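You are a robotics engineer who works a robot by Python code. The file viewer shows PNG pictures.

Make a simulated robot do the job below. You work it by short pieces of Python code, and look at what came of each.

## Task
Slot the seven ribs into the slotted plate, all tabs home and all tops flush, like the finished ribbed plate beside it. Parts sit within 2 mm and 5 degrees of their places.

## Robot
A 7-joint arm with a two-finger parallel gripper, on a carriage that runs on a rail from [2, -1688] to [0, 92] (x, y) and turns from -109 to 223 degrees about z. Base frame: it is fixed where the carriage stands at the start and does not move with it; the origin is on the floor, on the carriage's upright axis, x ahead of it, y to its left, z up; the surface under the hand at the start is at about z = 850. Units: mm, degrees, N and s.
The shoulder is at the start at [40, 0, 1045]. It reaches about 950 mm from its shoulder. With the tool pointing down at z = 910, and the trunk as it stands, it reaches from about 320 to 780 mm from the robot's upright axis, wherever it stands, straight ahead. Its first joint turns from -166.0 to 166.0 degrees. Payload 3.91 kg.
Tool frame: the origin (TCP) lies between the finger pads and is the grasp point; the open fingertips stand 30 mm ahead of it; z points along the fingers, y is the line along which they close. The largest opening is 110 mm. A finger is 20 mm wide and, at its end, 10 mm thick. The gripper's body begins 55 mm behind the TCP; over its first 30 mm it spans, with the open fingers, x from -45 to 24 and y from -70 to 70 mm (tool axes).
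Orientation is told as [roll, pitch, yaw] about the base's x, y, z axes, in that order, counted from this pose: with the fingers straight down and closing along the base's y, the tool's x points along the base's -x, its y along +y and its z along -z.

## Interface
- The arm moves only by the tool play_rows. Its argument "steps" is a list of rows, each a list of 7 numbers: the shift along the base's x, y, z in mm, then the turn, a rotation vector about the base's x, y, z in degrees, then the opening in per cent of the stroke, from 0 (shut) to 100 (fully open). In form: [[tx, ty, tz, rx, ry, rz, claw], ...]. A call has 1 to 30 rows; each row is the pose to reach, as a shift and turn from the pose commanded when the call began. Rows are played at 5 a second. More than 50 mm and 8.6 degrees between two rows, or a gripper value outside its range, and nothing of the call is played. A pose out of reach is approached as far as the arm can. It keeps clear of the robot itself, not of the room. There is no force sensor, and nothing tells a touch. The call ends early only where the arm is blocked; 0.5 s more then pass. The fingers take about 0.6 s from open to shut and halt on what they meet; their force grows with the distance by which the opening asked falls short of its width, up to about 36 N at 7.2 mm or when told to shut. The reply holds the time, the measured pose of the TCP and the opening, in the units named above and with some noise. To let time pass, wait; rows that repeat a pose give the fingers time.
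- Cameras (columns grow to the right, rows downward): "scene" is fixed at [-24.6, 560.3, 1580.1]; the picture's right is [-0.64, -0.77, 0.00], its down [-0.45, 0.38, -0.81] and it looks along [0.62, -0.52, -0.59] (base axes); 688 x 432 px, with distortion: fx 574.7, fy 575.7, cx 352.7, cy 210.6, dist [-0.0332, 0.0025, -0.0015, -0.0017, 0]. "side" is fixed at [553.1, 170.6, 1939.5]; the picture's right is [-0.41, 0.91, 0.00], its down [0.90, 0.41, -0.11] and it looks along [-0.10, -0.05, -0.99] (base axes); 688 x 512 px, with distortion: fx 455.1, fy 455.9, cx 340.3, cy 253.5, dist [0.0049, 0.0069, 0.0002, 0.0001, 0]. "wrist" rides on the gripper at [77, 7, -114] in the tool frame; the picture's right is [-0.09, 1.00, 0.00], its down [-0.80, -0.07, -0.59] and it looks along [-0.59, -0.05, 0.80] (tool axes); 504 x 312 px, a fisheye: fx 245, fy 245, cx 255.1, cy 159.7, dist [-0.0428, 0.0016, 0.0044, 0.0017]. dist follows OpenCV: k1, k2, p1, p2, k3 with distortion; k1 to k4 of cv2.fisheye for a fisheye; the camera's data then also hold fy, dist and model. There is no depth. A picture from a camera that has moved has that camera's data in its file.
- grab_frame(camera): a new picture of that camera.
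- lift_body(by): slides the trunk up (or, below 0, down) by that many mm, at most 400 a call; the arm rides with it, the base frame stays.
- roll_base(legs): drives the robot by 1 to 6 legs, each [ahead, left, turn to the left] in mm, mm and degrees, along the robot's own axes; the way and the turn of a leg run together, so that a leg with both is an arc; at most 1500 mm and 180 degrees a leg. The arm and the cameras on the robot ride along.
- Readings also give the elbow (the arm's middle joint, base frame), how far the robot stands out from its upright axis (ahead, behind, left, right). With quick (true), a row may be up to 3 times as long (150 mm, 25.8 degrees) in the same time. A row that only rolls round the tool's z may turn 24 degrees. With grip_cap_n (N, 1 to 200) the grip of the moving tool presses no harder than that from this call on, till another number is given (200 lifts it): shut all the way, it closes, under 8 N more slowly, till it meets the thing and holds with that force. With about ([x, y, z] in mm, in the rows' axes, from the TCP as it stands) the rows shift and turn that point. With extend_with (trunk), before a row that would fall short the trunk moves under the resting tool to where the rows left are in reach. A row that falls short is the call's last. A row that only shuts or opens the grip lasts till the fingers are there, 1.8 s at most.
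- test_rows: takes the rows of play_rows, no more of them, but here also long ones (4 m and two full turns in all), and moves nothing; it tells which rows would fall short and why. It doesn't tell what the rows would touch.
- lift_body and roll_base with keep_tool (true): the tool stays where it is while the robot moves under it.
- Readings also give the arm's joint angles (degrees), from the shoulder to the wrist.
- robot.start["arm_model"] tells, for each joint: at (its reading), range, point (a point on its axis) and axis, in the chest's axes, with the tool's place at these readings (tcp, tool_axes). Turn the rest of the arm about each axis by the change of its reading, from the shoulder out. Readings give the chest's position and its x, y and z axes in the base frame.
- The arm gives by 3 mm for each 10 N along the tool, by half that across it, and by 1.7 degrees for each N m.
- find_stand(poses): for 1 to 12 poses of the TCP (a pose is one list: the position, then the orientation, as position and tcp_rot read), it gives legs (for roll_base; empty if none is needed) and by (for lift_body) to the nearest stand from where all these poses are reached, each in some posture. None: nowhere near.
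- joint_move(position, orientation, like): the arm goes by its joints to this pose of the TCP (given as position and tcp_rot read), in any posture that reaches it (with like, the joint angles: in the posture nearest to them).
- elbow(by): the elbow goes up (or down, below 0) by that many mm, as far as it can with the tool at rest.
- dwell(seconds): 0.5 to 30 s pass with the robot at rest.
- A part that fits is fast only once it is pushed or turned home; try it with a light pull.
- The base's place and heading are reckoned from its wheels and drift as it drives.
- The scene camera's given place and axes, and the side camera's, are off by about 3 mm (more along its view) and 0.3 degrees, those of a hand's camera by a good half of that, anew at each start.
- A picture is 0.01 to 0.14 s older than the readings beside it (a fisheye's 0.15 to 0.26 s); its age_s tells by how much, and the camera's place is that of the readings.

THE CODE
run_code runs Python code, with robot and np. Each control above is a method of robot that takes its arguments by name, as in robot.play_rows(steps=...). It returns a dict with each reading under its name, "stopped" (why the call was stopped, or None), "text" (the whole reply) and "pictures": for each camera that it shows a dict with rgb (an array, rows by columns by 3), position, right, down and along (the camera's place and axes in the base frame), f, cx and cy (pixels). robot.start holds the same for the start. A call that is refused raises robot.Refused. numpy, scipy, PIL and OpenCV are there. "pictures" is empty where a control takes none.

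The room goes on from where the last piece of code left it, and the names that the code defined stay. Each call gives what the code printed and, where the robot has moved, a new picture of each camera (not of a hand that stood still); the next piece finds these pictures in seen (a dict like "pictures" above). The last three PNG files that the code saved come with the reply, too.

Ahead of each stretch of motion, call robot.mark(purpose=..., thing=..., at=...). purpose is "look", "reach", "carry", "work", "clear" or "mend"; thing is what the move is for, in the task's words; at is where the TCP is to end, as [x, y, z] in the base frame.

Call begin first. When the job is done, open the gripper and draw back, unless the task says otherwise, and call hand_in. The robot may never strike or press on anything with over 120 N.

Request:
begin()

```text
The code runs in /workdir/runs/start0.
t: 0.0
position: [386.8, -244.4, 1135.6]
tcp_rot: [0.0, -0.1, 0.0]
gripper_width: 110.0
joint angles: [38.3, 5.3, 3.3, 103.5, -0.3, 71.2, -34.9]
elbow: [97.2, -41.1, 1418.7]
trunk travel left (down, up): [-490.0, 100.0]
robot x, y, heading: [-3.0, 1.6, 0.3]
stands out: [442.0, 209.0, 302.0, 1898.0]
chest position: [0.4, -0.3, 1044.3]
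chest axes: [[1.0, 0.0, 0.0], [0.0, 1.0, 0.0], [0.0, 0.0, 1.0]]
at 0 s; pictures: scene, wrist, side
```

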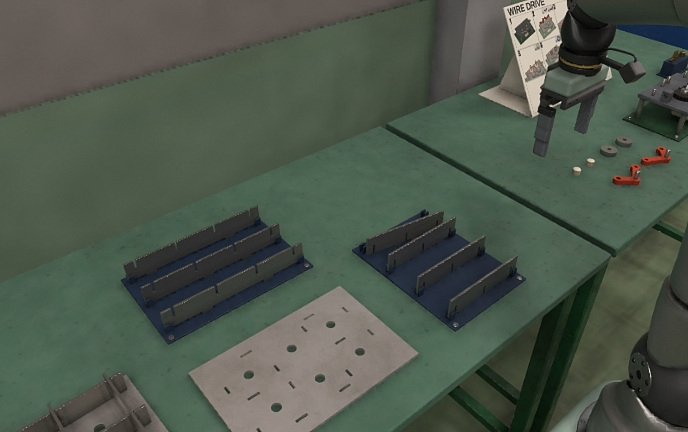

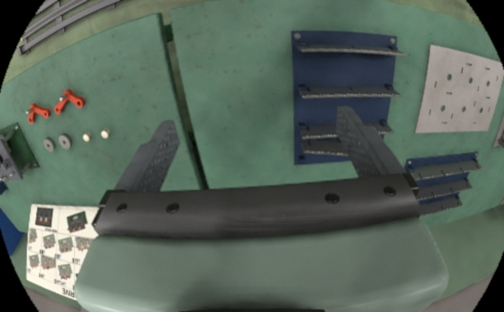

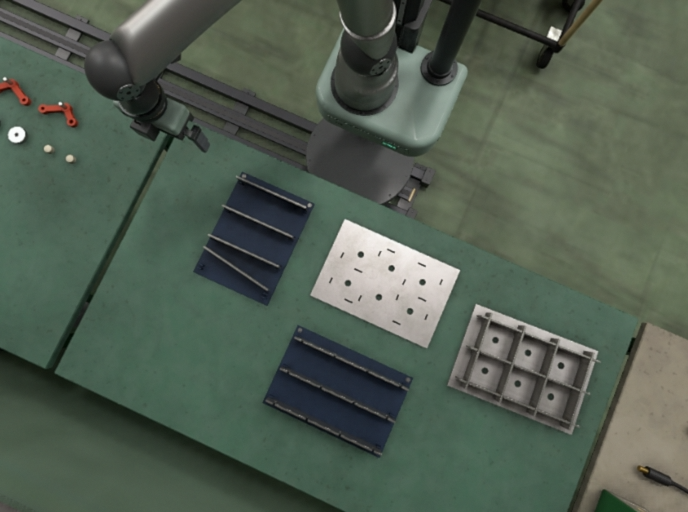

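```python
import cv2, json, os
from PIL import Image
print(robot.start.keys())
print(robot.start['text'])
print(robot.start['arm_model'])
for k,v in robot.start['pictures'].items():
    print(k,{a:b for a,b in v.items() if a!='rgb'}, v['rgb'].shape)
def crop(img,x0,y0,x1,y1,s,name,gamma=1.0):
    c=img[y0:y1,x0:x1]
    c=cv2.resize(c,None,fx=s,fy=s,interpolation=cv2.INTER_CUBIC)
    c=(255*(c/255.)**gamma).astype(np.uint8)
    Image.fromarray(c).save(name)
P=robot.start['pictures']
crop(P['side']['rgb'],180,160,440,470,4,'a.png',0.7)
crop(P['side']['rgb'],430,290,620,450,6,'b.png',0.8)
crop(P['scene']['rgb'],100,180,540,432,3,'c.png',0.7)
print(os.getcwd())
```

```text
dict_keys(['stopped', 'text', 't', 'position', 'tcp_rot', 'gripper_width', 'joint angles', 'elbow', 'trunk travel left (down, up)', 'robot x, y, heading', 'stands out', 'chest position', 'chest axes', 'pictures', 'arm_model'])
t: 0.0
position: [386.8, -244.4, 1135.6]
tcp_rot: [0.0, -0.1, 0.0]
gripper_width: 110.0
joint angles: [38.3, 5.3, 3.3, 103.5, -0.3, 71.2, -34.9]
elbow: [97.2, -41.1, 1418.7]
trunk travel left (down, up): [-490.0, 100.0]
robot x, y, heading: [-3.0, 1.6, 0.3]
stands out: [442.0, 209.0, 302.0, 1898.0]
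chest position: [0.4, -0.3, 1044.3]
chest axes: [[1.0, 0.0, 0.0], [0.0, 1.0, 0.0], [0.0, 0.0, 1.0]]
{'at': [38.29, 5.26, 3.28, 103.53, -0.32, 71.22, -34.91], 'range': [[-164.0, 164.0], [-84.0, 118.0], [-147.0, 147.0], [2.0, 147.0], [-164.0, 164.0], [-115.0, 115.0], [-172.0, 172.0]], 'point': [[40.0, 0.0, -160.0], [40.0, 0.0, 0.0], [48.2, -6.5, 113.5], [98.2, -43.2, 374.9], [197.4, -112.7, 373.6], [387.5, -245.4, 294.8], [387.5, -245.4, 224.8]], 'axis': [[0.0, 0.0, -1.0], [0.6197, 0.7849, 0.0], [0.0719, -0.0568, 0.9958], [0.574, 0.8189, 0.0052], [0.7762, -0.542, -0.322], [0.5725, 0.8199, 0.0], [0.0, 0.0, -1.0]], 'slides': [False, False, False, False, False, False, False], 'tcp': [387.5, -245.4, 89.8], 'tool_axes': [[-1.0, 0.0002, 0.0], [0.0002, 1.0, 0.0], [0.0, 0.0, -1.0]]}
scene {'position': array([ -24.6,  560.3, 1580.1]), 'right': array([-0.6418, -0.7669,  0.    ]), 'down': array([-0.4546,  0.3804, -0.8054]), 'along': array([ 0.6177, -0.5169, -0.5927]), 'f': 574.7, 'cx': 352.7, 'cy': 210.6, 'fy': 575.7, 'dist': array([-0.0332,  0.0025, -0.0015, -0.0017,  0.    ]), 'model': 'radial', 'age_s': 0.074} (432, 688, 3)
wrist {'position': array([ 309.9, -237.2, 1248. ]), 'right': array([ 0.0887,  0.9961, -0.0011]), 'down': array([ 0.8003, -0.0706,  0.5953]), 'along': array([ 0.5929, -0.0537, -0.8035]), 'f': 245.0, 'cx': 255.1, 'cy': 159.7, 'fy': 245.0, 'dist': array([-0.0428,  0.0016,  0.0044,  0.0017]), 'model': 'fisheye', 'age_s': 0.189} (312, 504, 3)
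side {'position': array([ 553.1,  170.6, 1939.5]), 'right': array([-0.4133,  0.9106,  0.    ]), 'down': array([ 0.9047,  0.4107, -0.1131]), 'along': array([-0.103 , -0.0468, -0.9936]), 'f': 455.1, 'cx': 340.3, 'cy': 253.5, 'fy': 455.9, 'dist': array([0.0049, 0.0069, 0.0002, 0.0001, 0.    ]), 'model': 'radial', 'age_s': 0.053} (512, 688, 3)
/workdir/runs/start0
at 0 s; pictures: a.png, b.png, c.png
```

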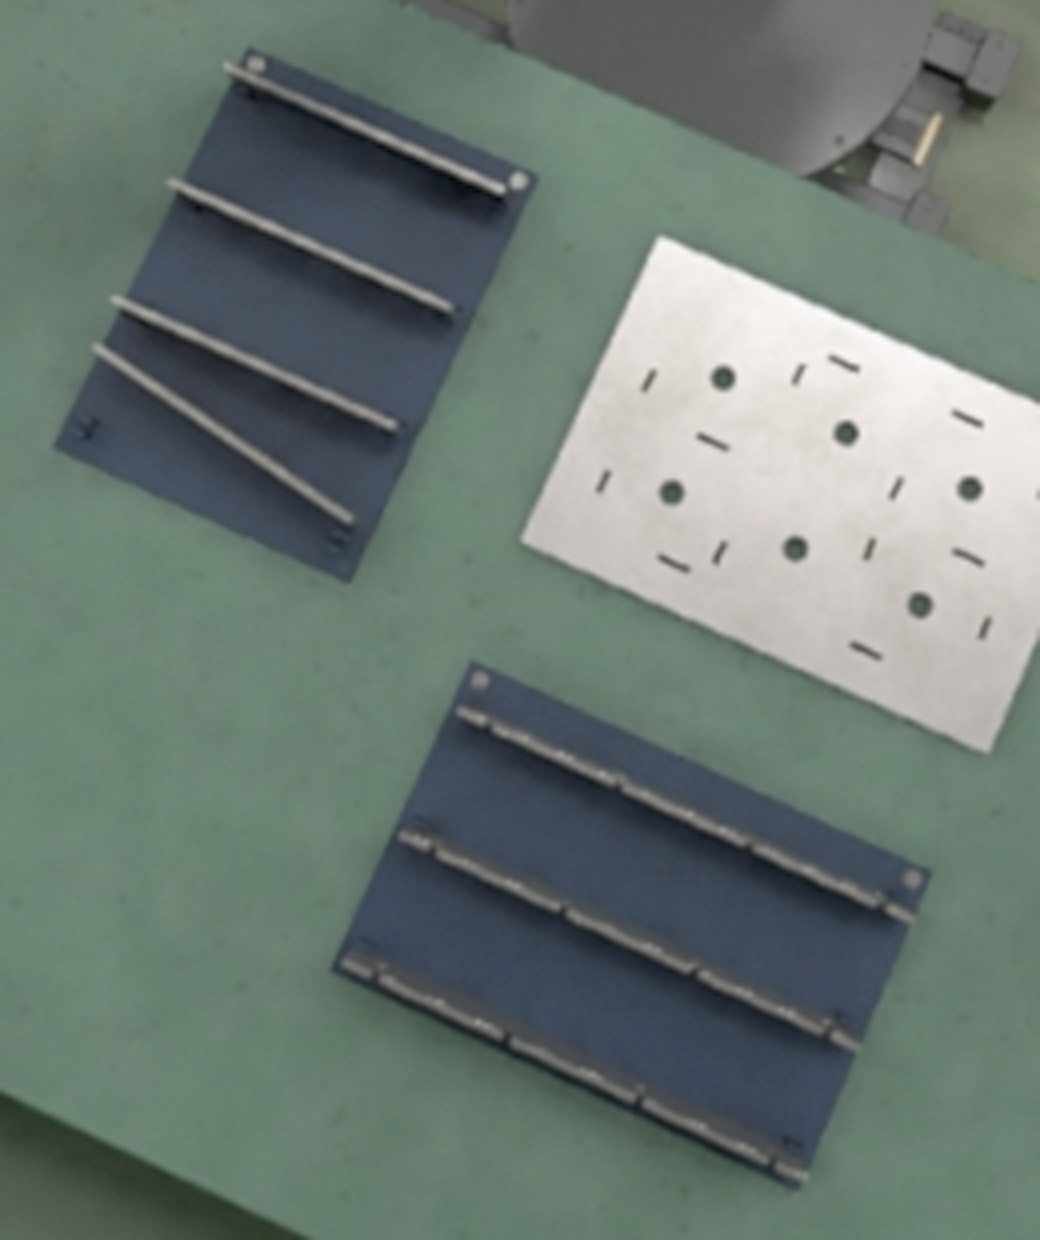

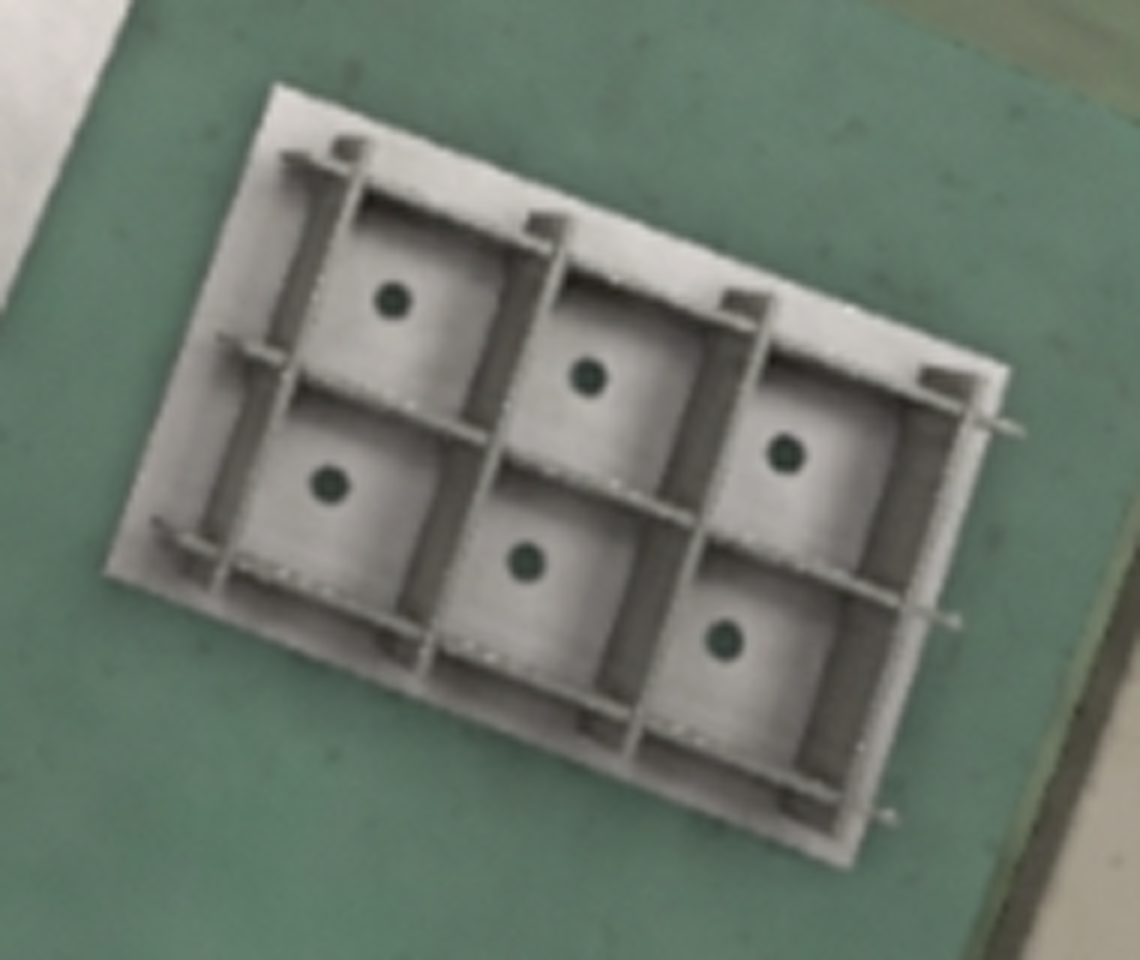

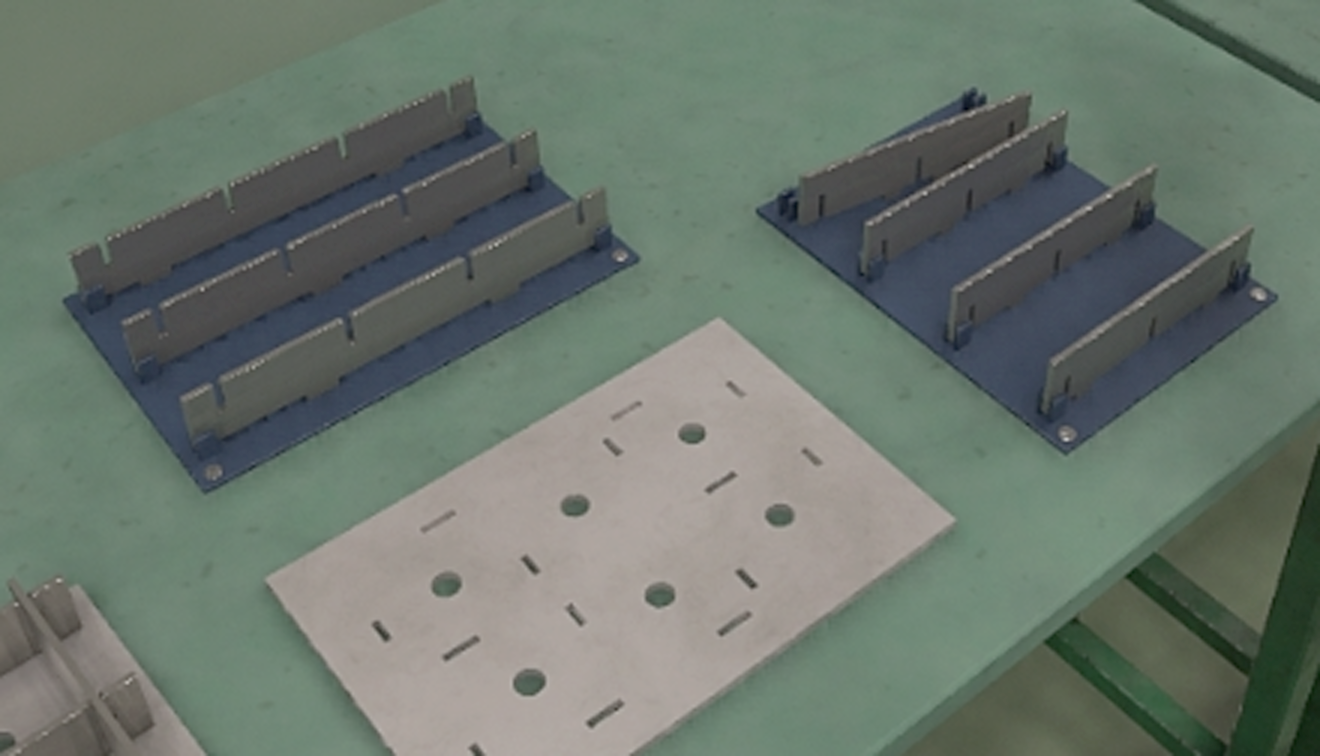

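```python
import time
def grab(cam,n=1):
    ims=[];p=None
    for i in range(n):
        r=robot.grab_frame(camera=cam); p=r['pictures'][cam]; ims.append(p['rgb'].astype(np.float32))
    p=dict(p); p['ims']=ims; p['avg']=np.mean(ims,0); p['read']={k:v for k,v in r.items() if k not in('pictures',)}
    return p
t0=time.time()
S0=grab('scene',12); D0=grab('side',12); W0=grab('wrist',8)
print(time.time()-t0, W0['read'])
print(np.std(S0['ims'],0).mean(),np.std(D0['ims'],0).mean(),np.std(W0['ims'],0).mean())
def crop(img,x0,y0,x1,y1,s,name,gamma=1.0,gain=1.0):
    c=img[y0:y1,x0:x1].astype(np.float32)
    c=cv2.resize(c,None,fx=s,fy=s,interpolation=cv2.INTER_CUBIC)
    c=(255*np.clip(gain*c/255.,0,1)**gamma).astype(np.uint8)
    Image.fromarray(c).save(name); return c
crop(S0['avg'],115,195,320,350,7,'a.png',0.9,2.0)
crop(S0['avg'],345,200,535,335,7,'b.png',0.9,2.0)
crop(W0['avg'],280,20,504,230,6,'c.png',0.8,1.5)
```

```text
14.43420672416687 {'stopped': None, 'text': 'taken', 'taken': ''}
0.7168172 0.7161187 5.8269243
at 0 s; pictures: a.png, b.png, c.png
```

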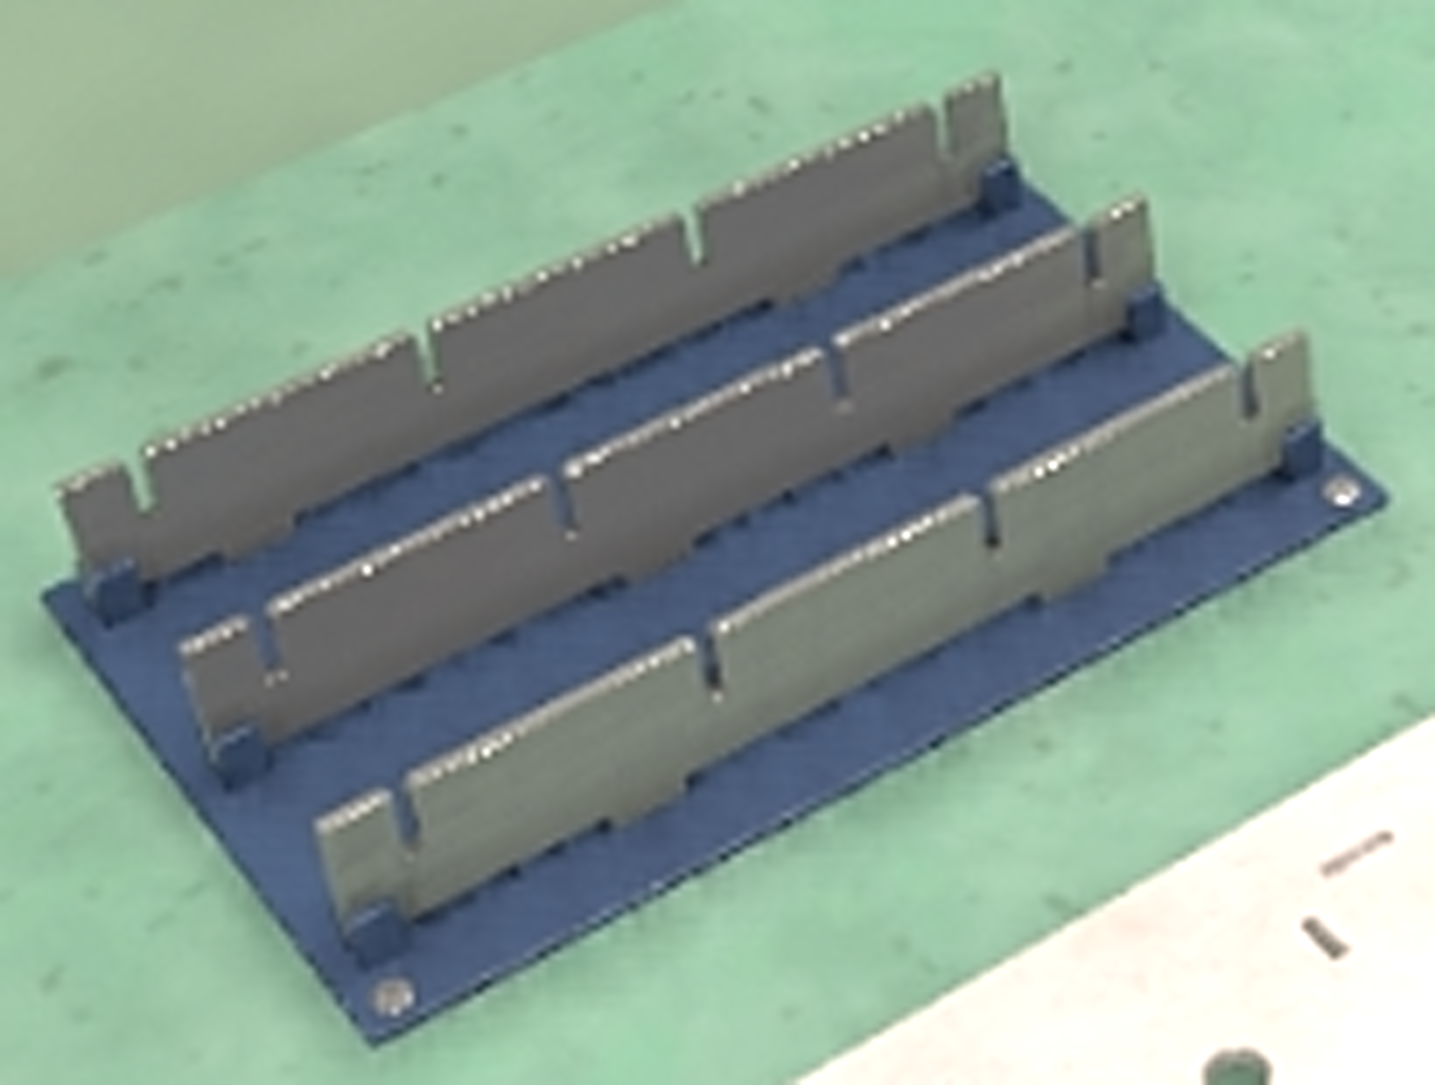

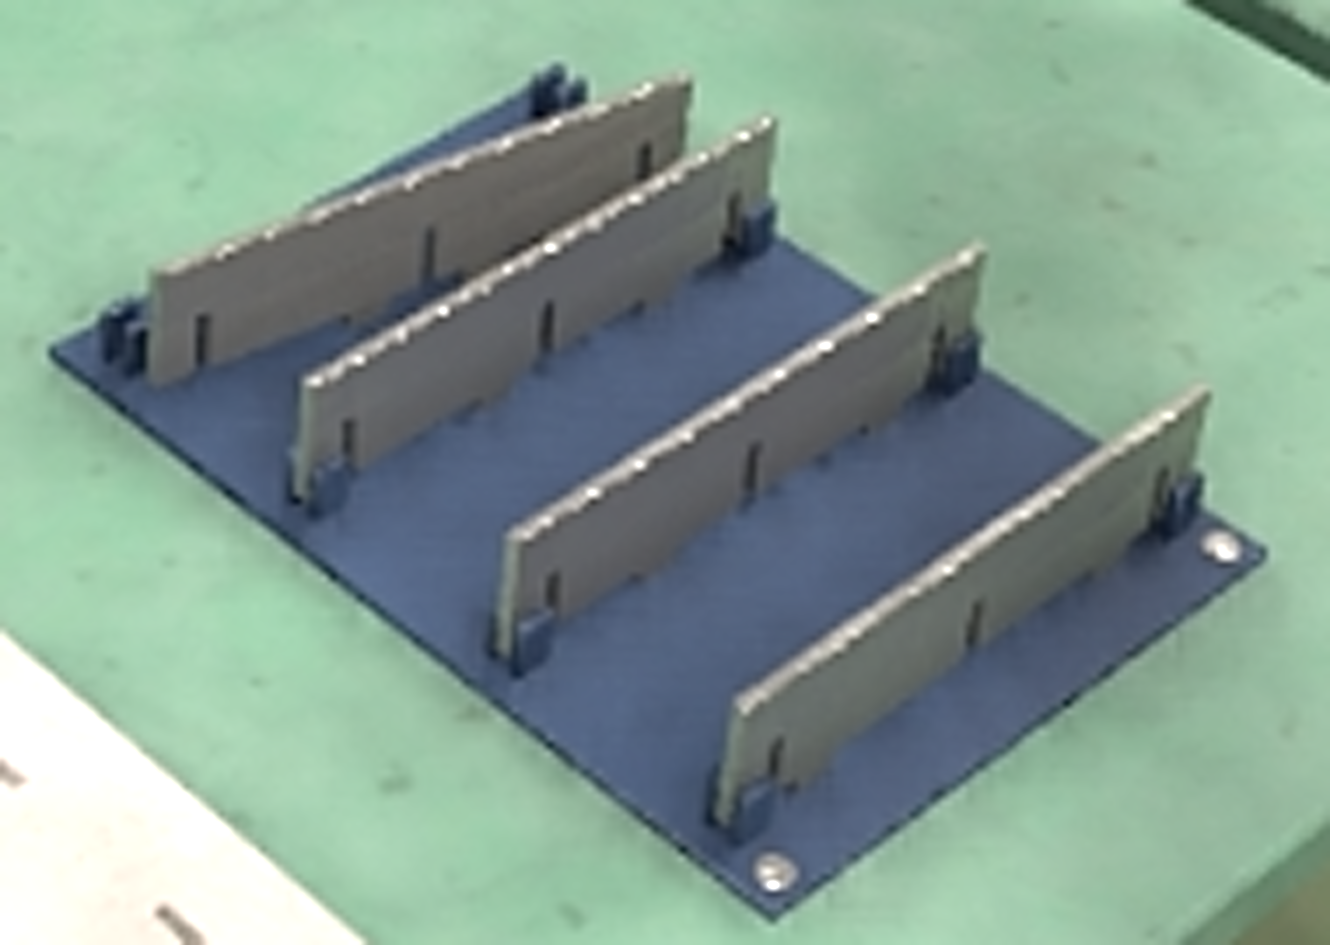

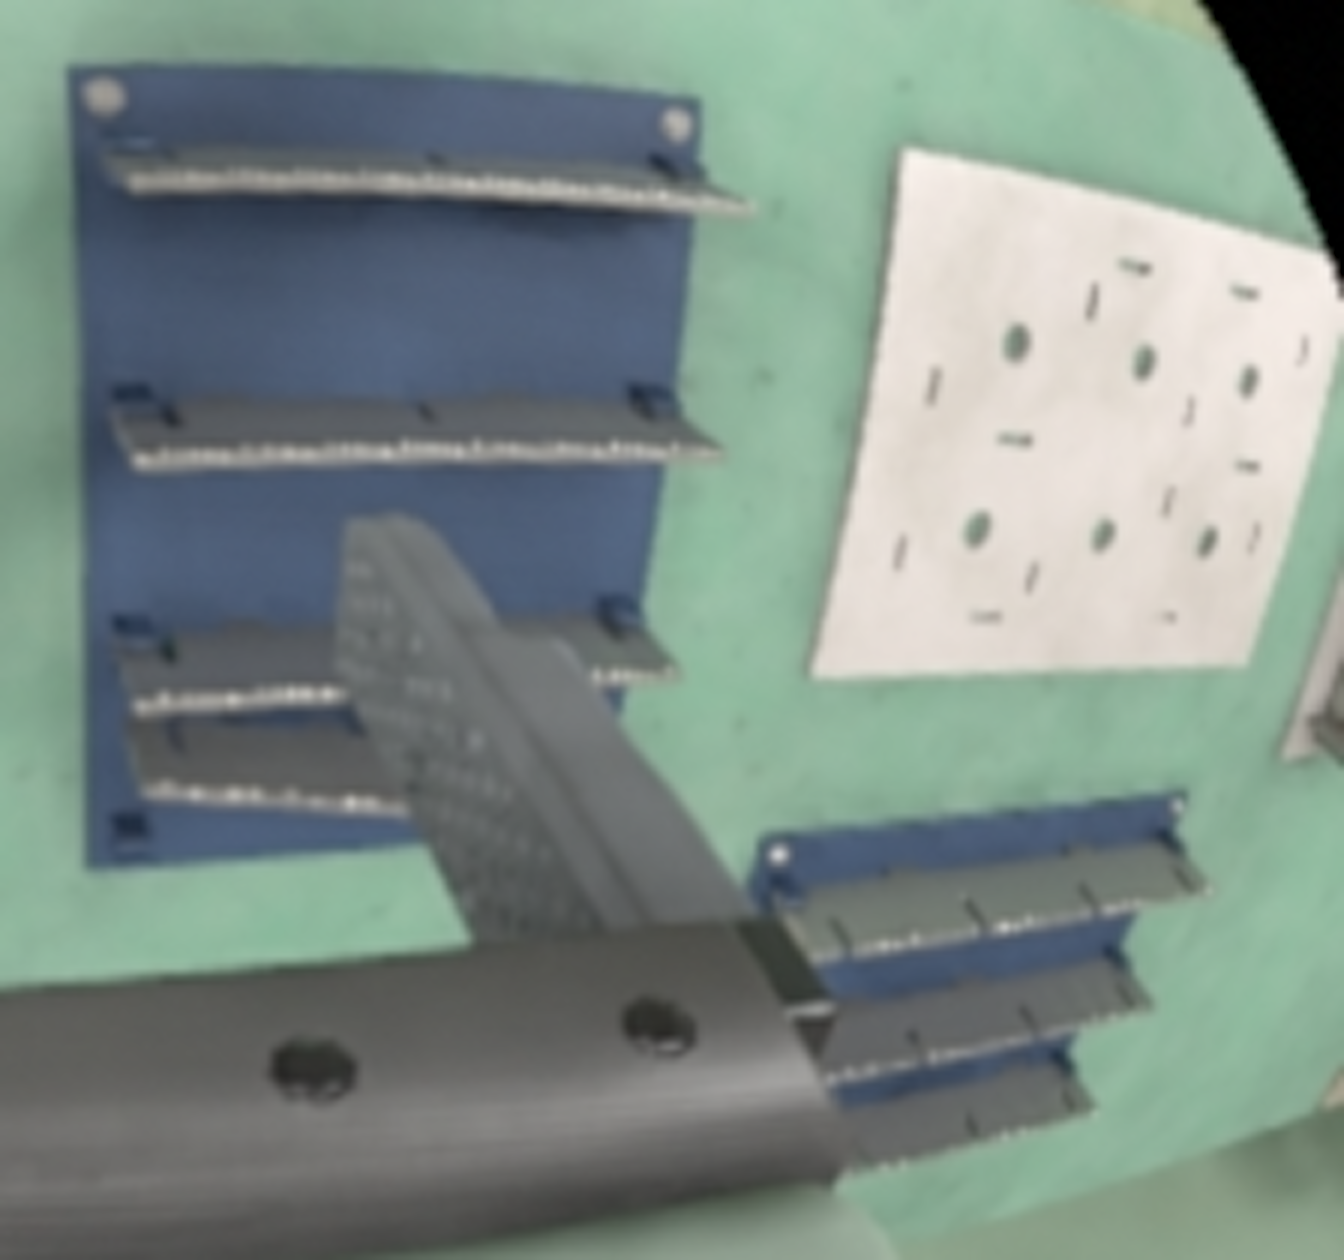

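```python
from scipy.spatial.transform import Rotation as Rot
from scipy.optimize import least_squares
def camof(p):
    R=np.array([p['right'],p['down'],p['along']],float)
    u,s,vt=np.linalg.svd(R); R=u@vt
    return dict(C=np.array(p['position'],float),R=R,f=p['f'],fy=p['fy'],cx=p['cx'],cy=p['cy'],dist=np.array(p['dist'],float),model=p['model'])
def proj(c,X):
    X=np.asarray(X,float); sh=X.shape[:-1]
    Y=(X.reshape(-1,3)-c['C'])@c['R'].T
    d=c['dist']
    if c['model']=='fisheye':
        r=np.hypot(Y[:,0],Y[:,1])+1e-12; th=np.arctan2(r,Y[:,2])
        td=th*(1+d[0]*th**2+d[1]*th**4+d[2]*th**6+d[3]*th**8)
        x=Y[:,0]/r*td; y=Y[:,1]/r*td
    else:
        a=Y[:,0]/Y[:,2]; b=Y[:,1]/Y[:,2]; r2=a*a+b*b
        k=1+d[0]*r2+d[1]*r2**2+d[4]*r2**3
        x=a*k+2*d[2]*a*b+d[3]*(r2+2*a*a); y=b*k+d[2]*(r2+2*b*b)+2*d[3]*a*b
    return np.stack([c['f']*x+c['cx'],c['fy']*y+c['cy']],-1).reshape(sh+(2,))
def ray(c,uv):
    uv=np.asarray(uv,float).reshape(-1,2)
    x=(uv[:,0]-c['cx'])/c['f']; y=(uv[:,1]-c['cy'])/c['fy']; d=c['dist']
    if c['model']=='fisheye':
        td=np.hypot(x,y)+1e-12; th=td.copy()
        for i in range(30): th=td/(1+d[0]*th**2+d[1]*th**4+d[2]*th**6+d[3]*th**8)
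        v=np.stack([np.sin(th)*x/td,np.sin(th)*y/td,np.cos(th)],-1)
    else:
        a=x.copy();b=y.copy()
        for i in range(30):
            r2=a*a+b*b;k=1+d[0]*r2+d[1]*r2**2+d[4]*r2**3
            a,b=(x-2*d[2]*a*b-d[3]*(r2+2*a*a))/k,(y-d[2]*(r2+2*b*b)-2*d[3]*a*b)/k
        v=np.stack([a,b,np.ones_like(a)],-1); v/=np.linalg.norm(v,axis=1)[:,None]
    return v@c['R']
def onz(c,uv,z):
    v=ray(c,uv); return c['C']+v*((z-c['C'][2])/v[:,2])[:,None]
def tri(obs):
    A=np.zeros((3,3));b=np.zeros(3)
    for c,uv in obs:
        v=ray(c,uv)[0];M=np.eye(3)-np.outer(v,v);A+=M;b+=M@c['C']
    X=np.linalg.solve(A,b); return X,[np.round(proj(c,X)-uv,2) for c,uv in obs]
def warp(c,img,O,U,V,ur,vr,res):
    us=np.arange(ur[0],ur[1],res if ur[1]>ur[0] else -res); vs=np.arange(vr[0],vr[1],res if vr[1]>vr[0] else -res)
    X=np.array(O,float)+us[None,:,None]*np.array(U,float)+vs[:,None,None]*np.array(V,float)
    m=proj(c,X).astype(np.float32)
    return cv2.remap(img.astype(np.float32),m[...,0],m[...,1],cv2.INTER_CUBIC)
def save(im,name,gain=1.0,gamma=1.0):
    Image.fromarray((255*np.clip(gain*im/255.,0,1)**gamma).astype(np.uint8)).save(name)
cS=camof(S0);cD=camof(D0);cW=camof(W0)
# plate corners
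print(tri([(cS,(100+720/3,180+318/3)),(cD,(180+522/4,160+541/4)),(cW,(280+812/6,20+678/6))]))
print(tri([(cS,(100+955/3,180+520/3)),(cD,(180+661/4,160+236/4)),(cW,(280+902/6,20+148/6))]))
print(tri([(cS,(100+266/3,180+580/3)),(cD,(180+990/4,160+752/4)),(cW,(280+1248/6,20+665/6))]))
for c,im,n in[(cS,S0['avg'],'a.png'),(cD,D0['avg'],'b.png'),(cW,W0['avg'],'c.png')]:
    save(warp(c,im,[0,0,855],[0,1,0],[1,0,0],(-250,750),(200,900),0.75),n,1.2,0.8)
```

```text
(array([561.6129298 ,  95.64904002, 856.95409627]), [array([1.61, 2.25]), array([-0.49,  0.27]), array([0.73, 1.79])])
(array([362.05004891,  94.75633581, 856.25906363]), [array([2.91, 2.49]), array([-0.84,  0.72]), array([1.46, 1.92])])
(array([559.75984503, 395.34706842, 858.2664978 ]), [array([1.33, 2.88]), array([-0.71,  0.17]), array([0.58, 1.43])])
at 0 s; pictures: a.png, b.png, c.png
```

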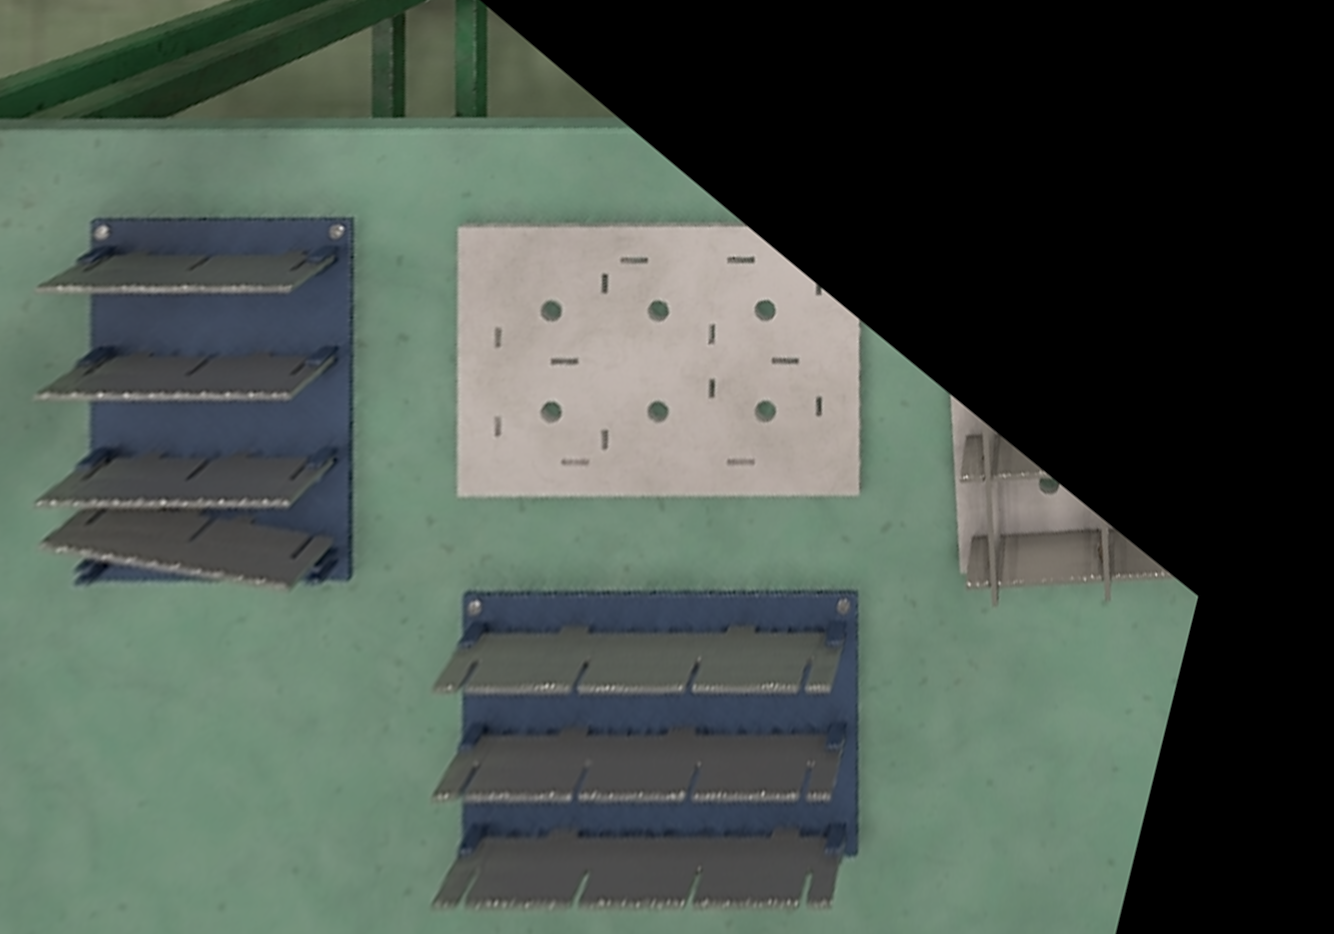

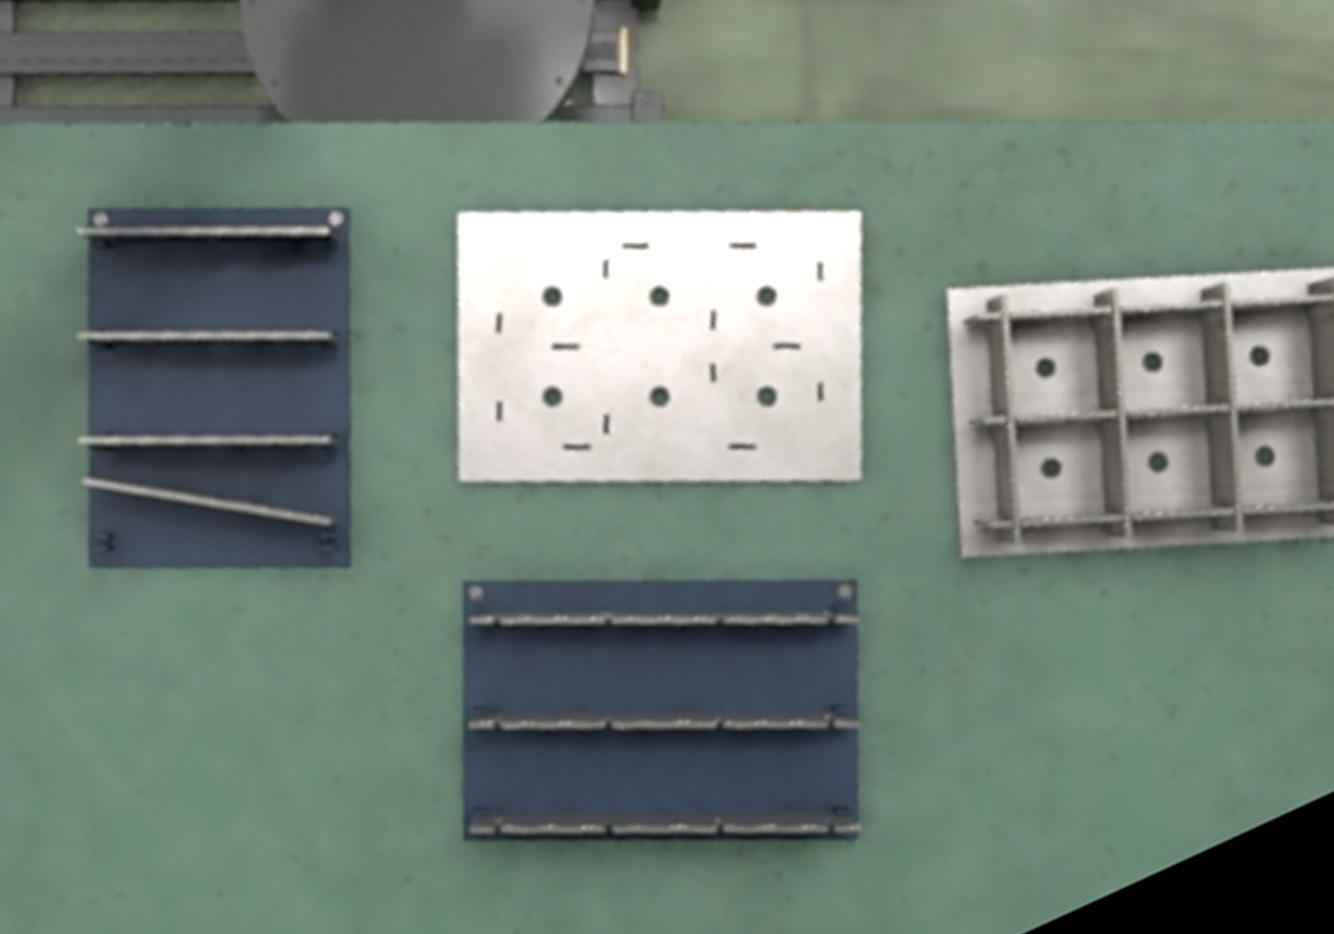

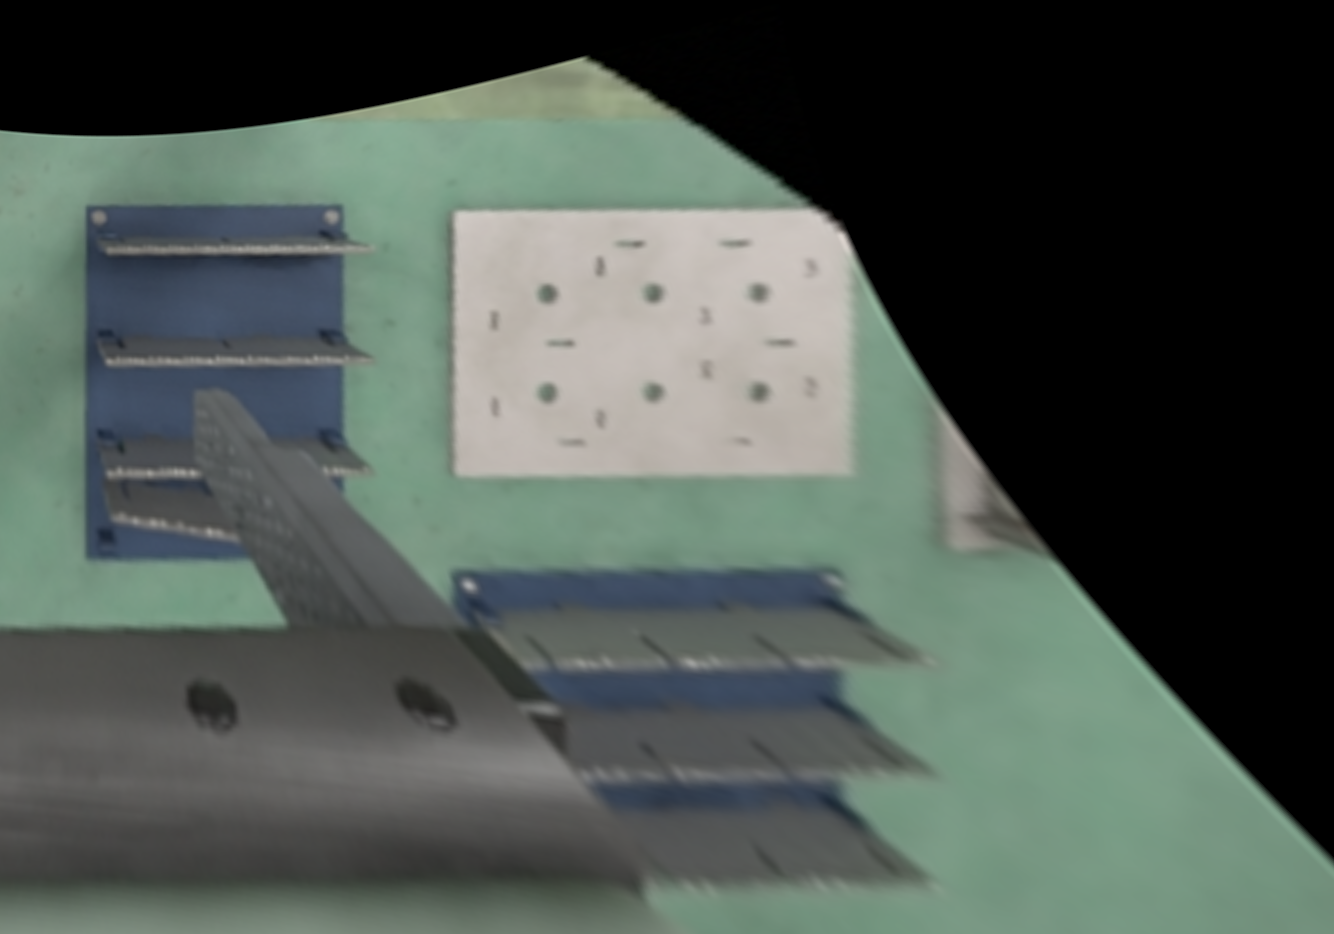

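```python
from scipy import ndimage as ndi
np.set_printoptions(precision=2,suppress=True,linewidth=160)
def gray(im): return im@np.array([.3,.4,.3],np.float32)
# blobs in rectified side view
res=0.25
def blobs(c,img,z,ur,vr,res=0.25,chan=None):
    w=warp(c,img,[0,0,z],[0,1,0],[1,0,0],ur,vr,res); g=w[...,0]
    bg=ndi.grey_closing(g,size=(int(22/res),int(22/res))); bg=ndi.uniform_filter(bg,int(10/res))
    d=np.clip(1-g/bg,0,1)
    lab,n=ndi.label(d>0.13); out=[]
    for i in range(1,n+1):
        m=lab==i
        if m.sum()*res*res<15: continue
        m=ndi.binary_dilation(m,iterations=int(2/res)); yy,xx=np.nonzero(m); ww=np.clip(d[m]-0.04,0,1)
        x=vr[0]+yy*res;y=ur[0]+xx*res; mx=np.average(x,weights=ww);my=np.average(y,weights=ww)
        out.append((mx,my,np.sqrt(12*np.average((x-mx)**2,weights=ww)),np.sqrt(12*np.average((y-my)**2,weights=ww)),ww.sum()*res*res))
    return np.array(out),w
bD,w=blobs(cD,D0['avg'],856,(105,385),(368,552)); print(bD-[459.6,245,0,0,0])
save(w,'a.png')
bS,w=blobs(cS,S0['avg'],856,(100,385),(375,562)); print(bS-[470,243.5,0,0,0])
save(w,'b.png',1.4)
for pose in ([810,245,905,0,0,90],[810,245,905,0,0,-90],[732,245,905,0,0,90]):
    print(pose,robot.find_stand(poses=[pose])['text'])
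```

```text
[[ -75.23  -18.45    5.56   19.97   49.56]
 [ -75.44   61.93    5.53   19.83   51.18]
 [ -58.14  -41.03   13.93    5.52   31.88]
 [ -56.31  119.6    14.1     5.46   30.93]
 [ -37.6    -0.81   13.51   13.48  126.27]
 [ -37.76   79.47   13.47   13.43  125.05]
 [ -37.44  -81.11   13.5    13.27  124.45]
 [ -19.85   39.49   14.7     5.4    33.34]
 [ -17.52 -121.02   14.66    5.54   34.98]
 [  -0.28   94.53    5.64   20.4    50.6 ]
 [   0.13  -71.35    5.62   20.71   52.84]
 [  19.77   39.4    14.05    5.73   34.05]
 [  34.01  119.82   13.96    5.46   32.46]
 [  37.58  -81.05   13.56   13.42  122.69]
 [  37.45   -0.68   13.64   13.38  123.25]
 [  37.41   79.76   13.56   13.41  118.9 ]
 [  48.48 -120.78   14.9     5.64   34.97]
 [  58.32  -40.57   14.93    5.61   37.16]
 [  75.07   60.86    5.53   20.1    50.43]
 [  75.42  -62.64    5.55   20.9    51.44]]
code4:10: RuntimeWarning: invalid value encountered in divide
  d=np.clip(1-g/bg,0,1)
[[    nan     nan     nan     nan     nan]
 [ -75.9    62.85    4.82   20.47   47.32]
 [ -75.57  -17.02    4.68   20.35   38.15]
 [ -58.37  -39.74   14.66    4.76   38.14]
 [ -37.97  -79.55   13.52   13.62  107.13]
 [ -38.47   80.49   13.5    13.52  114.07]
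 [ -38.12    0.64   13.43   13.49  109.17]
 [ -20.26   40.64   14.72    4.57   29.65]
 [ -17.79 -119.7    14.89    4.99   25.64]
 [  -0.34   95.7     4.74   20.4    43.53]
 [   0.08  -69.76    4.82   20.91   42.84]
 [  20.16   40.52   13.79    4.58   33.93]
 [  33.5   120.69   14.35    4.32   35.19]
 [  37.27    0.26   13.58   13.53  107.02]
 [  37.09   80.65   13.7    13.56  104.3 ]
 [  37.42  -79.57   13.41   13.48  103.21]
 [  49.27 -119.85   14.75    4.78   22.71]
 [  58.27  -39.64   14.88    4.91   29.61]
 [  75.62  -61.88    4.74   21.77   23.35]
 [  75.36   61.78    4.72   21.14   25.2 ]]
[810, 245, 905, 0, 0, 90] legs: None
by: None
[810, 245, 905, 0, 0, -90] legs: None
by: None
[732, 245, 905, 0, 0, 90] legs: None
by: None
at 0 s; pictures: scene, wrist, side, a.png, b.png
```

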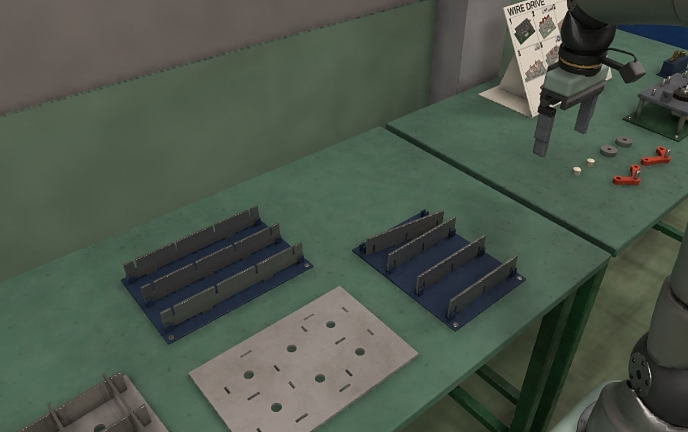

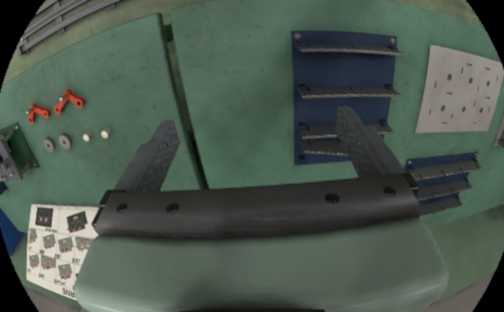

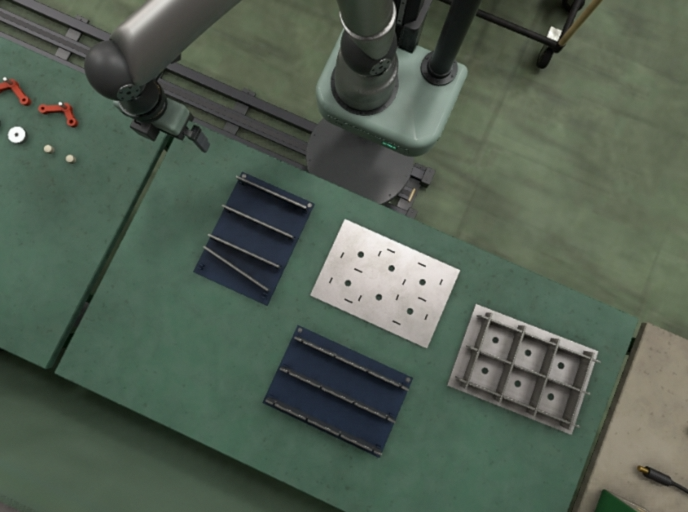

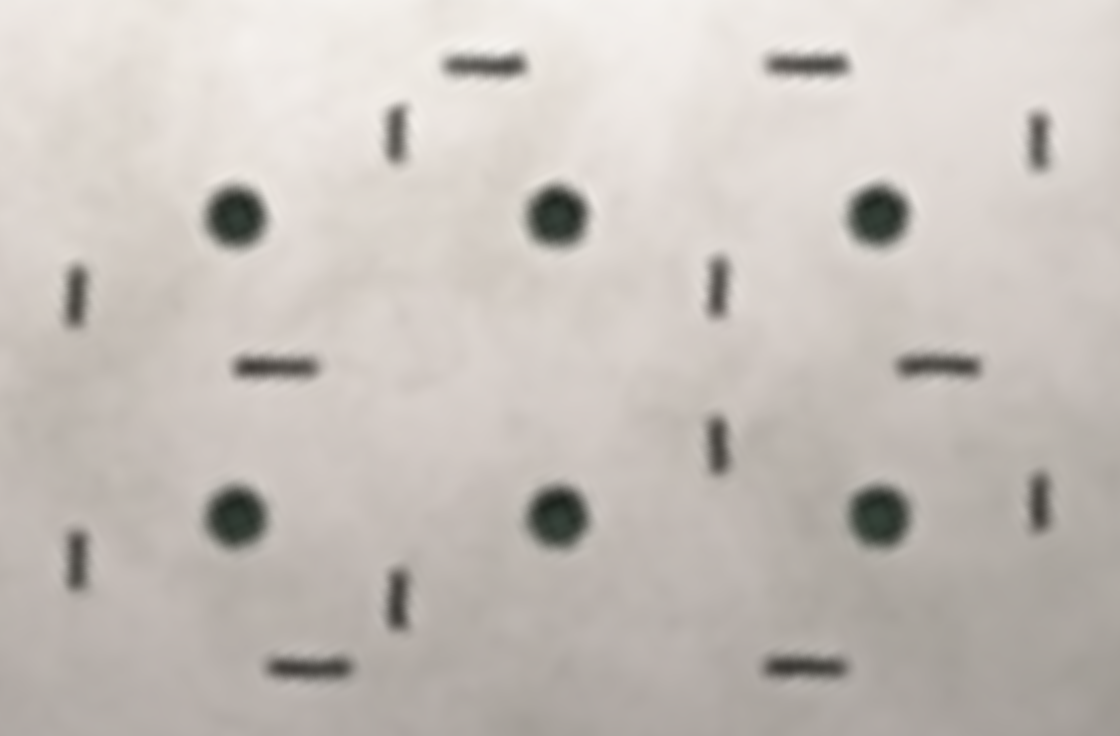

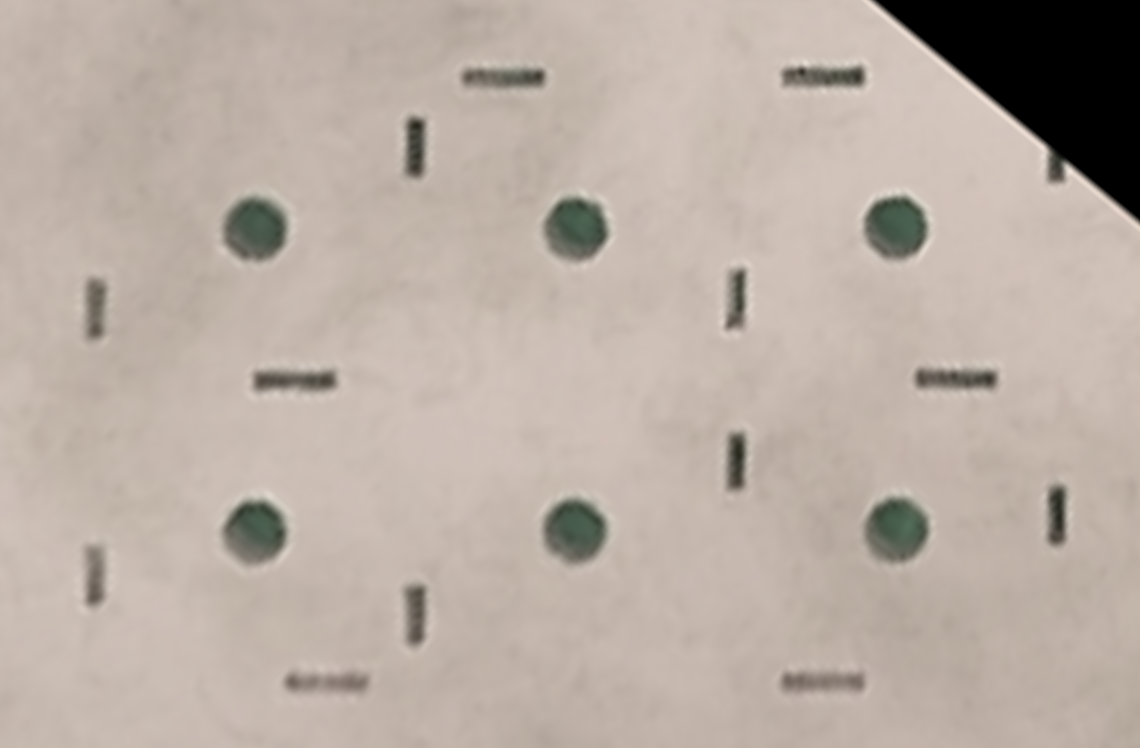

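```python
R0=np.diag([-1.,1,-1])
def rpy2R(r): return Rot.from_euler('xyz',r,degrees=True).as_matrix()@R0
def R2rpy(R): return Rot.from_matrix(R@R0.T).as_euler('xyz',degrees=True)
p0=np.array(robot.start['position']); 
def row(p,rpy,pc,Rc,claw):
    rv=Rot.from_matrix(rpy2R(rpy)@Rc.T).as_rotvec(degrees=True)
    return [*map(float,np.array(p)-pc),*map(float,rv),float(claw)]
for pose in ([654,245,905,0,0,90],[732,245,905,0,0,90],[732,245,905,0,0,-90],[732,153,905,0,0,90],[732,153,905,0,0,-90],[760,153,905,0,0,-90],[810,153,905,0,0,-90]):
    r=robot.test_rows(steps=[row([pose[0],pose[1],1000],pose[3:],p0,R0,40),row(pose[:3],pose[3:],p0,R0,40)])
    print(pose,r['text'])
for pose in ([654,245,905,0,0,90],[700,245,905,0,0,90],[720,245,905,0,0,90]):
    print(pose,robot.find_stand(poses=[pose])['text'])
for th in (8,10,12,15,20,25):
    R=Rot.from_euler('y',-th,degrees=True).as_matrix()@rpy2R([0,0,90])
    print(th,R2rpy(R),R[:,2],robot.find_stand(poses=[[808,245,905,*map(float,R2rpy(R))]])['text'])
```

```text
[654, 245, 905, 0, 0, 90] every row is in reach
[732, 245, 905, 0, 0, 90] would fall short: row 1 (row 1: the arm is stretched; short by 8.0 mm and 1.0 degrees; another posture of the arm reaches the last pose; with extend_with the robot looks for a place from which the rows are in reach)
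[732, 245, 905, 0, 0, -90] would fall short: row 1 (row 1: the arm is stretched; short by 8.0 mm and 1.0 degrees; another posture of the arm reaches the last pose; with extend_with the robot looks for a place from which the rows are in reach)
[732, 153, 905, 0, 0, 90] every row is in reach
[732, 153, 905, 0, 0, -90] every row is in reach
[760, 153, 905, 0, 0, -90] would fall short: row 1 (row 1: the arm is stretched; short by 12.0 mm and 2.0 degrees; another posture of the arm reaches the last pose; with extend_with the robot looks for a place from which the rows are in reach)
[810, 153, 905, 0, 0, -90] would fall short: row 1, 2 (row 1: the arm is stretched; short by 75.0 mm and 12.0 degrees; no clear posture reaches the last pose from here; it does with the tool turned by [0.0, -30.0, 0.0] degrees about the base axes; with extend_with the robot looks for a place from which the rows are in reach)
[654, 245, 905, 0, 0, 90] legs: [[-0.1, 96.2, 0.0]]
by: 0.0
[700, 245, 905, 0, 0, 90] legs: [[-0.1, 96.2, 0.0]]
by: 0.0
[720, 245, 905, 0, 0, 90] legs: [[-0.1, 96.2, 0.0]]
by: 0.0
8 [-8.  0. 90.] [ 0.14  0.   -0.99] legs: None
by: None
10 [-10.   0.  90.] [ 0.17  0.   -0.98] legs: None
by: None
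12 [-12.   0.  90.] [ 0.21  0.   -0.98] legs: None
by: None
15 [-15.   0.  90.] [ 0.26  0.   -0.97] legs: None
by: None
20 [-20.   0.  90.] [ 0.34  0.   -0.94] legs: None
by: None
25 [-25.   0.  90.] [ 0.42  0.   -0.91] legs: [[-0.1, 96.2, 0.0]]
by: 0.0
at 0 s; pictures: scene, wrist, side
```

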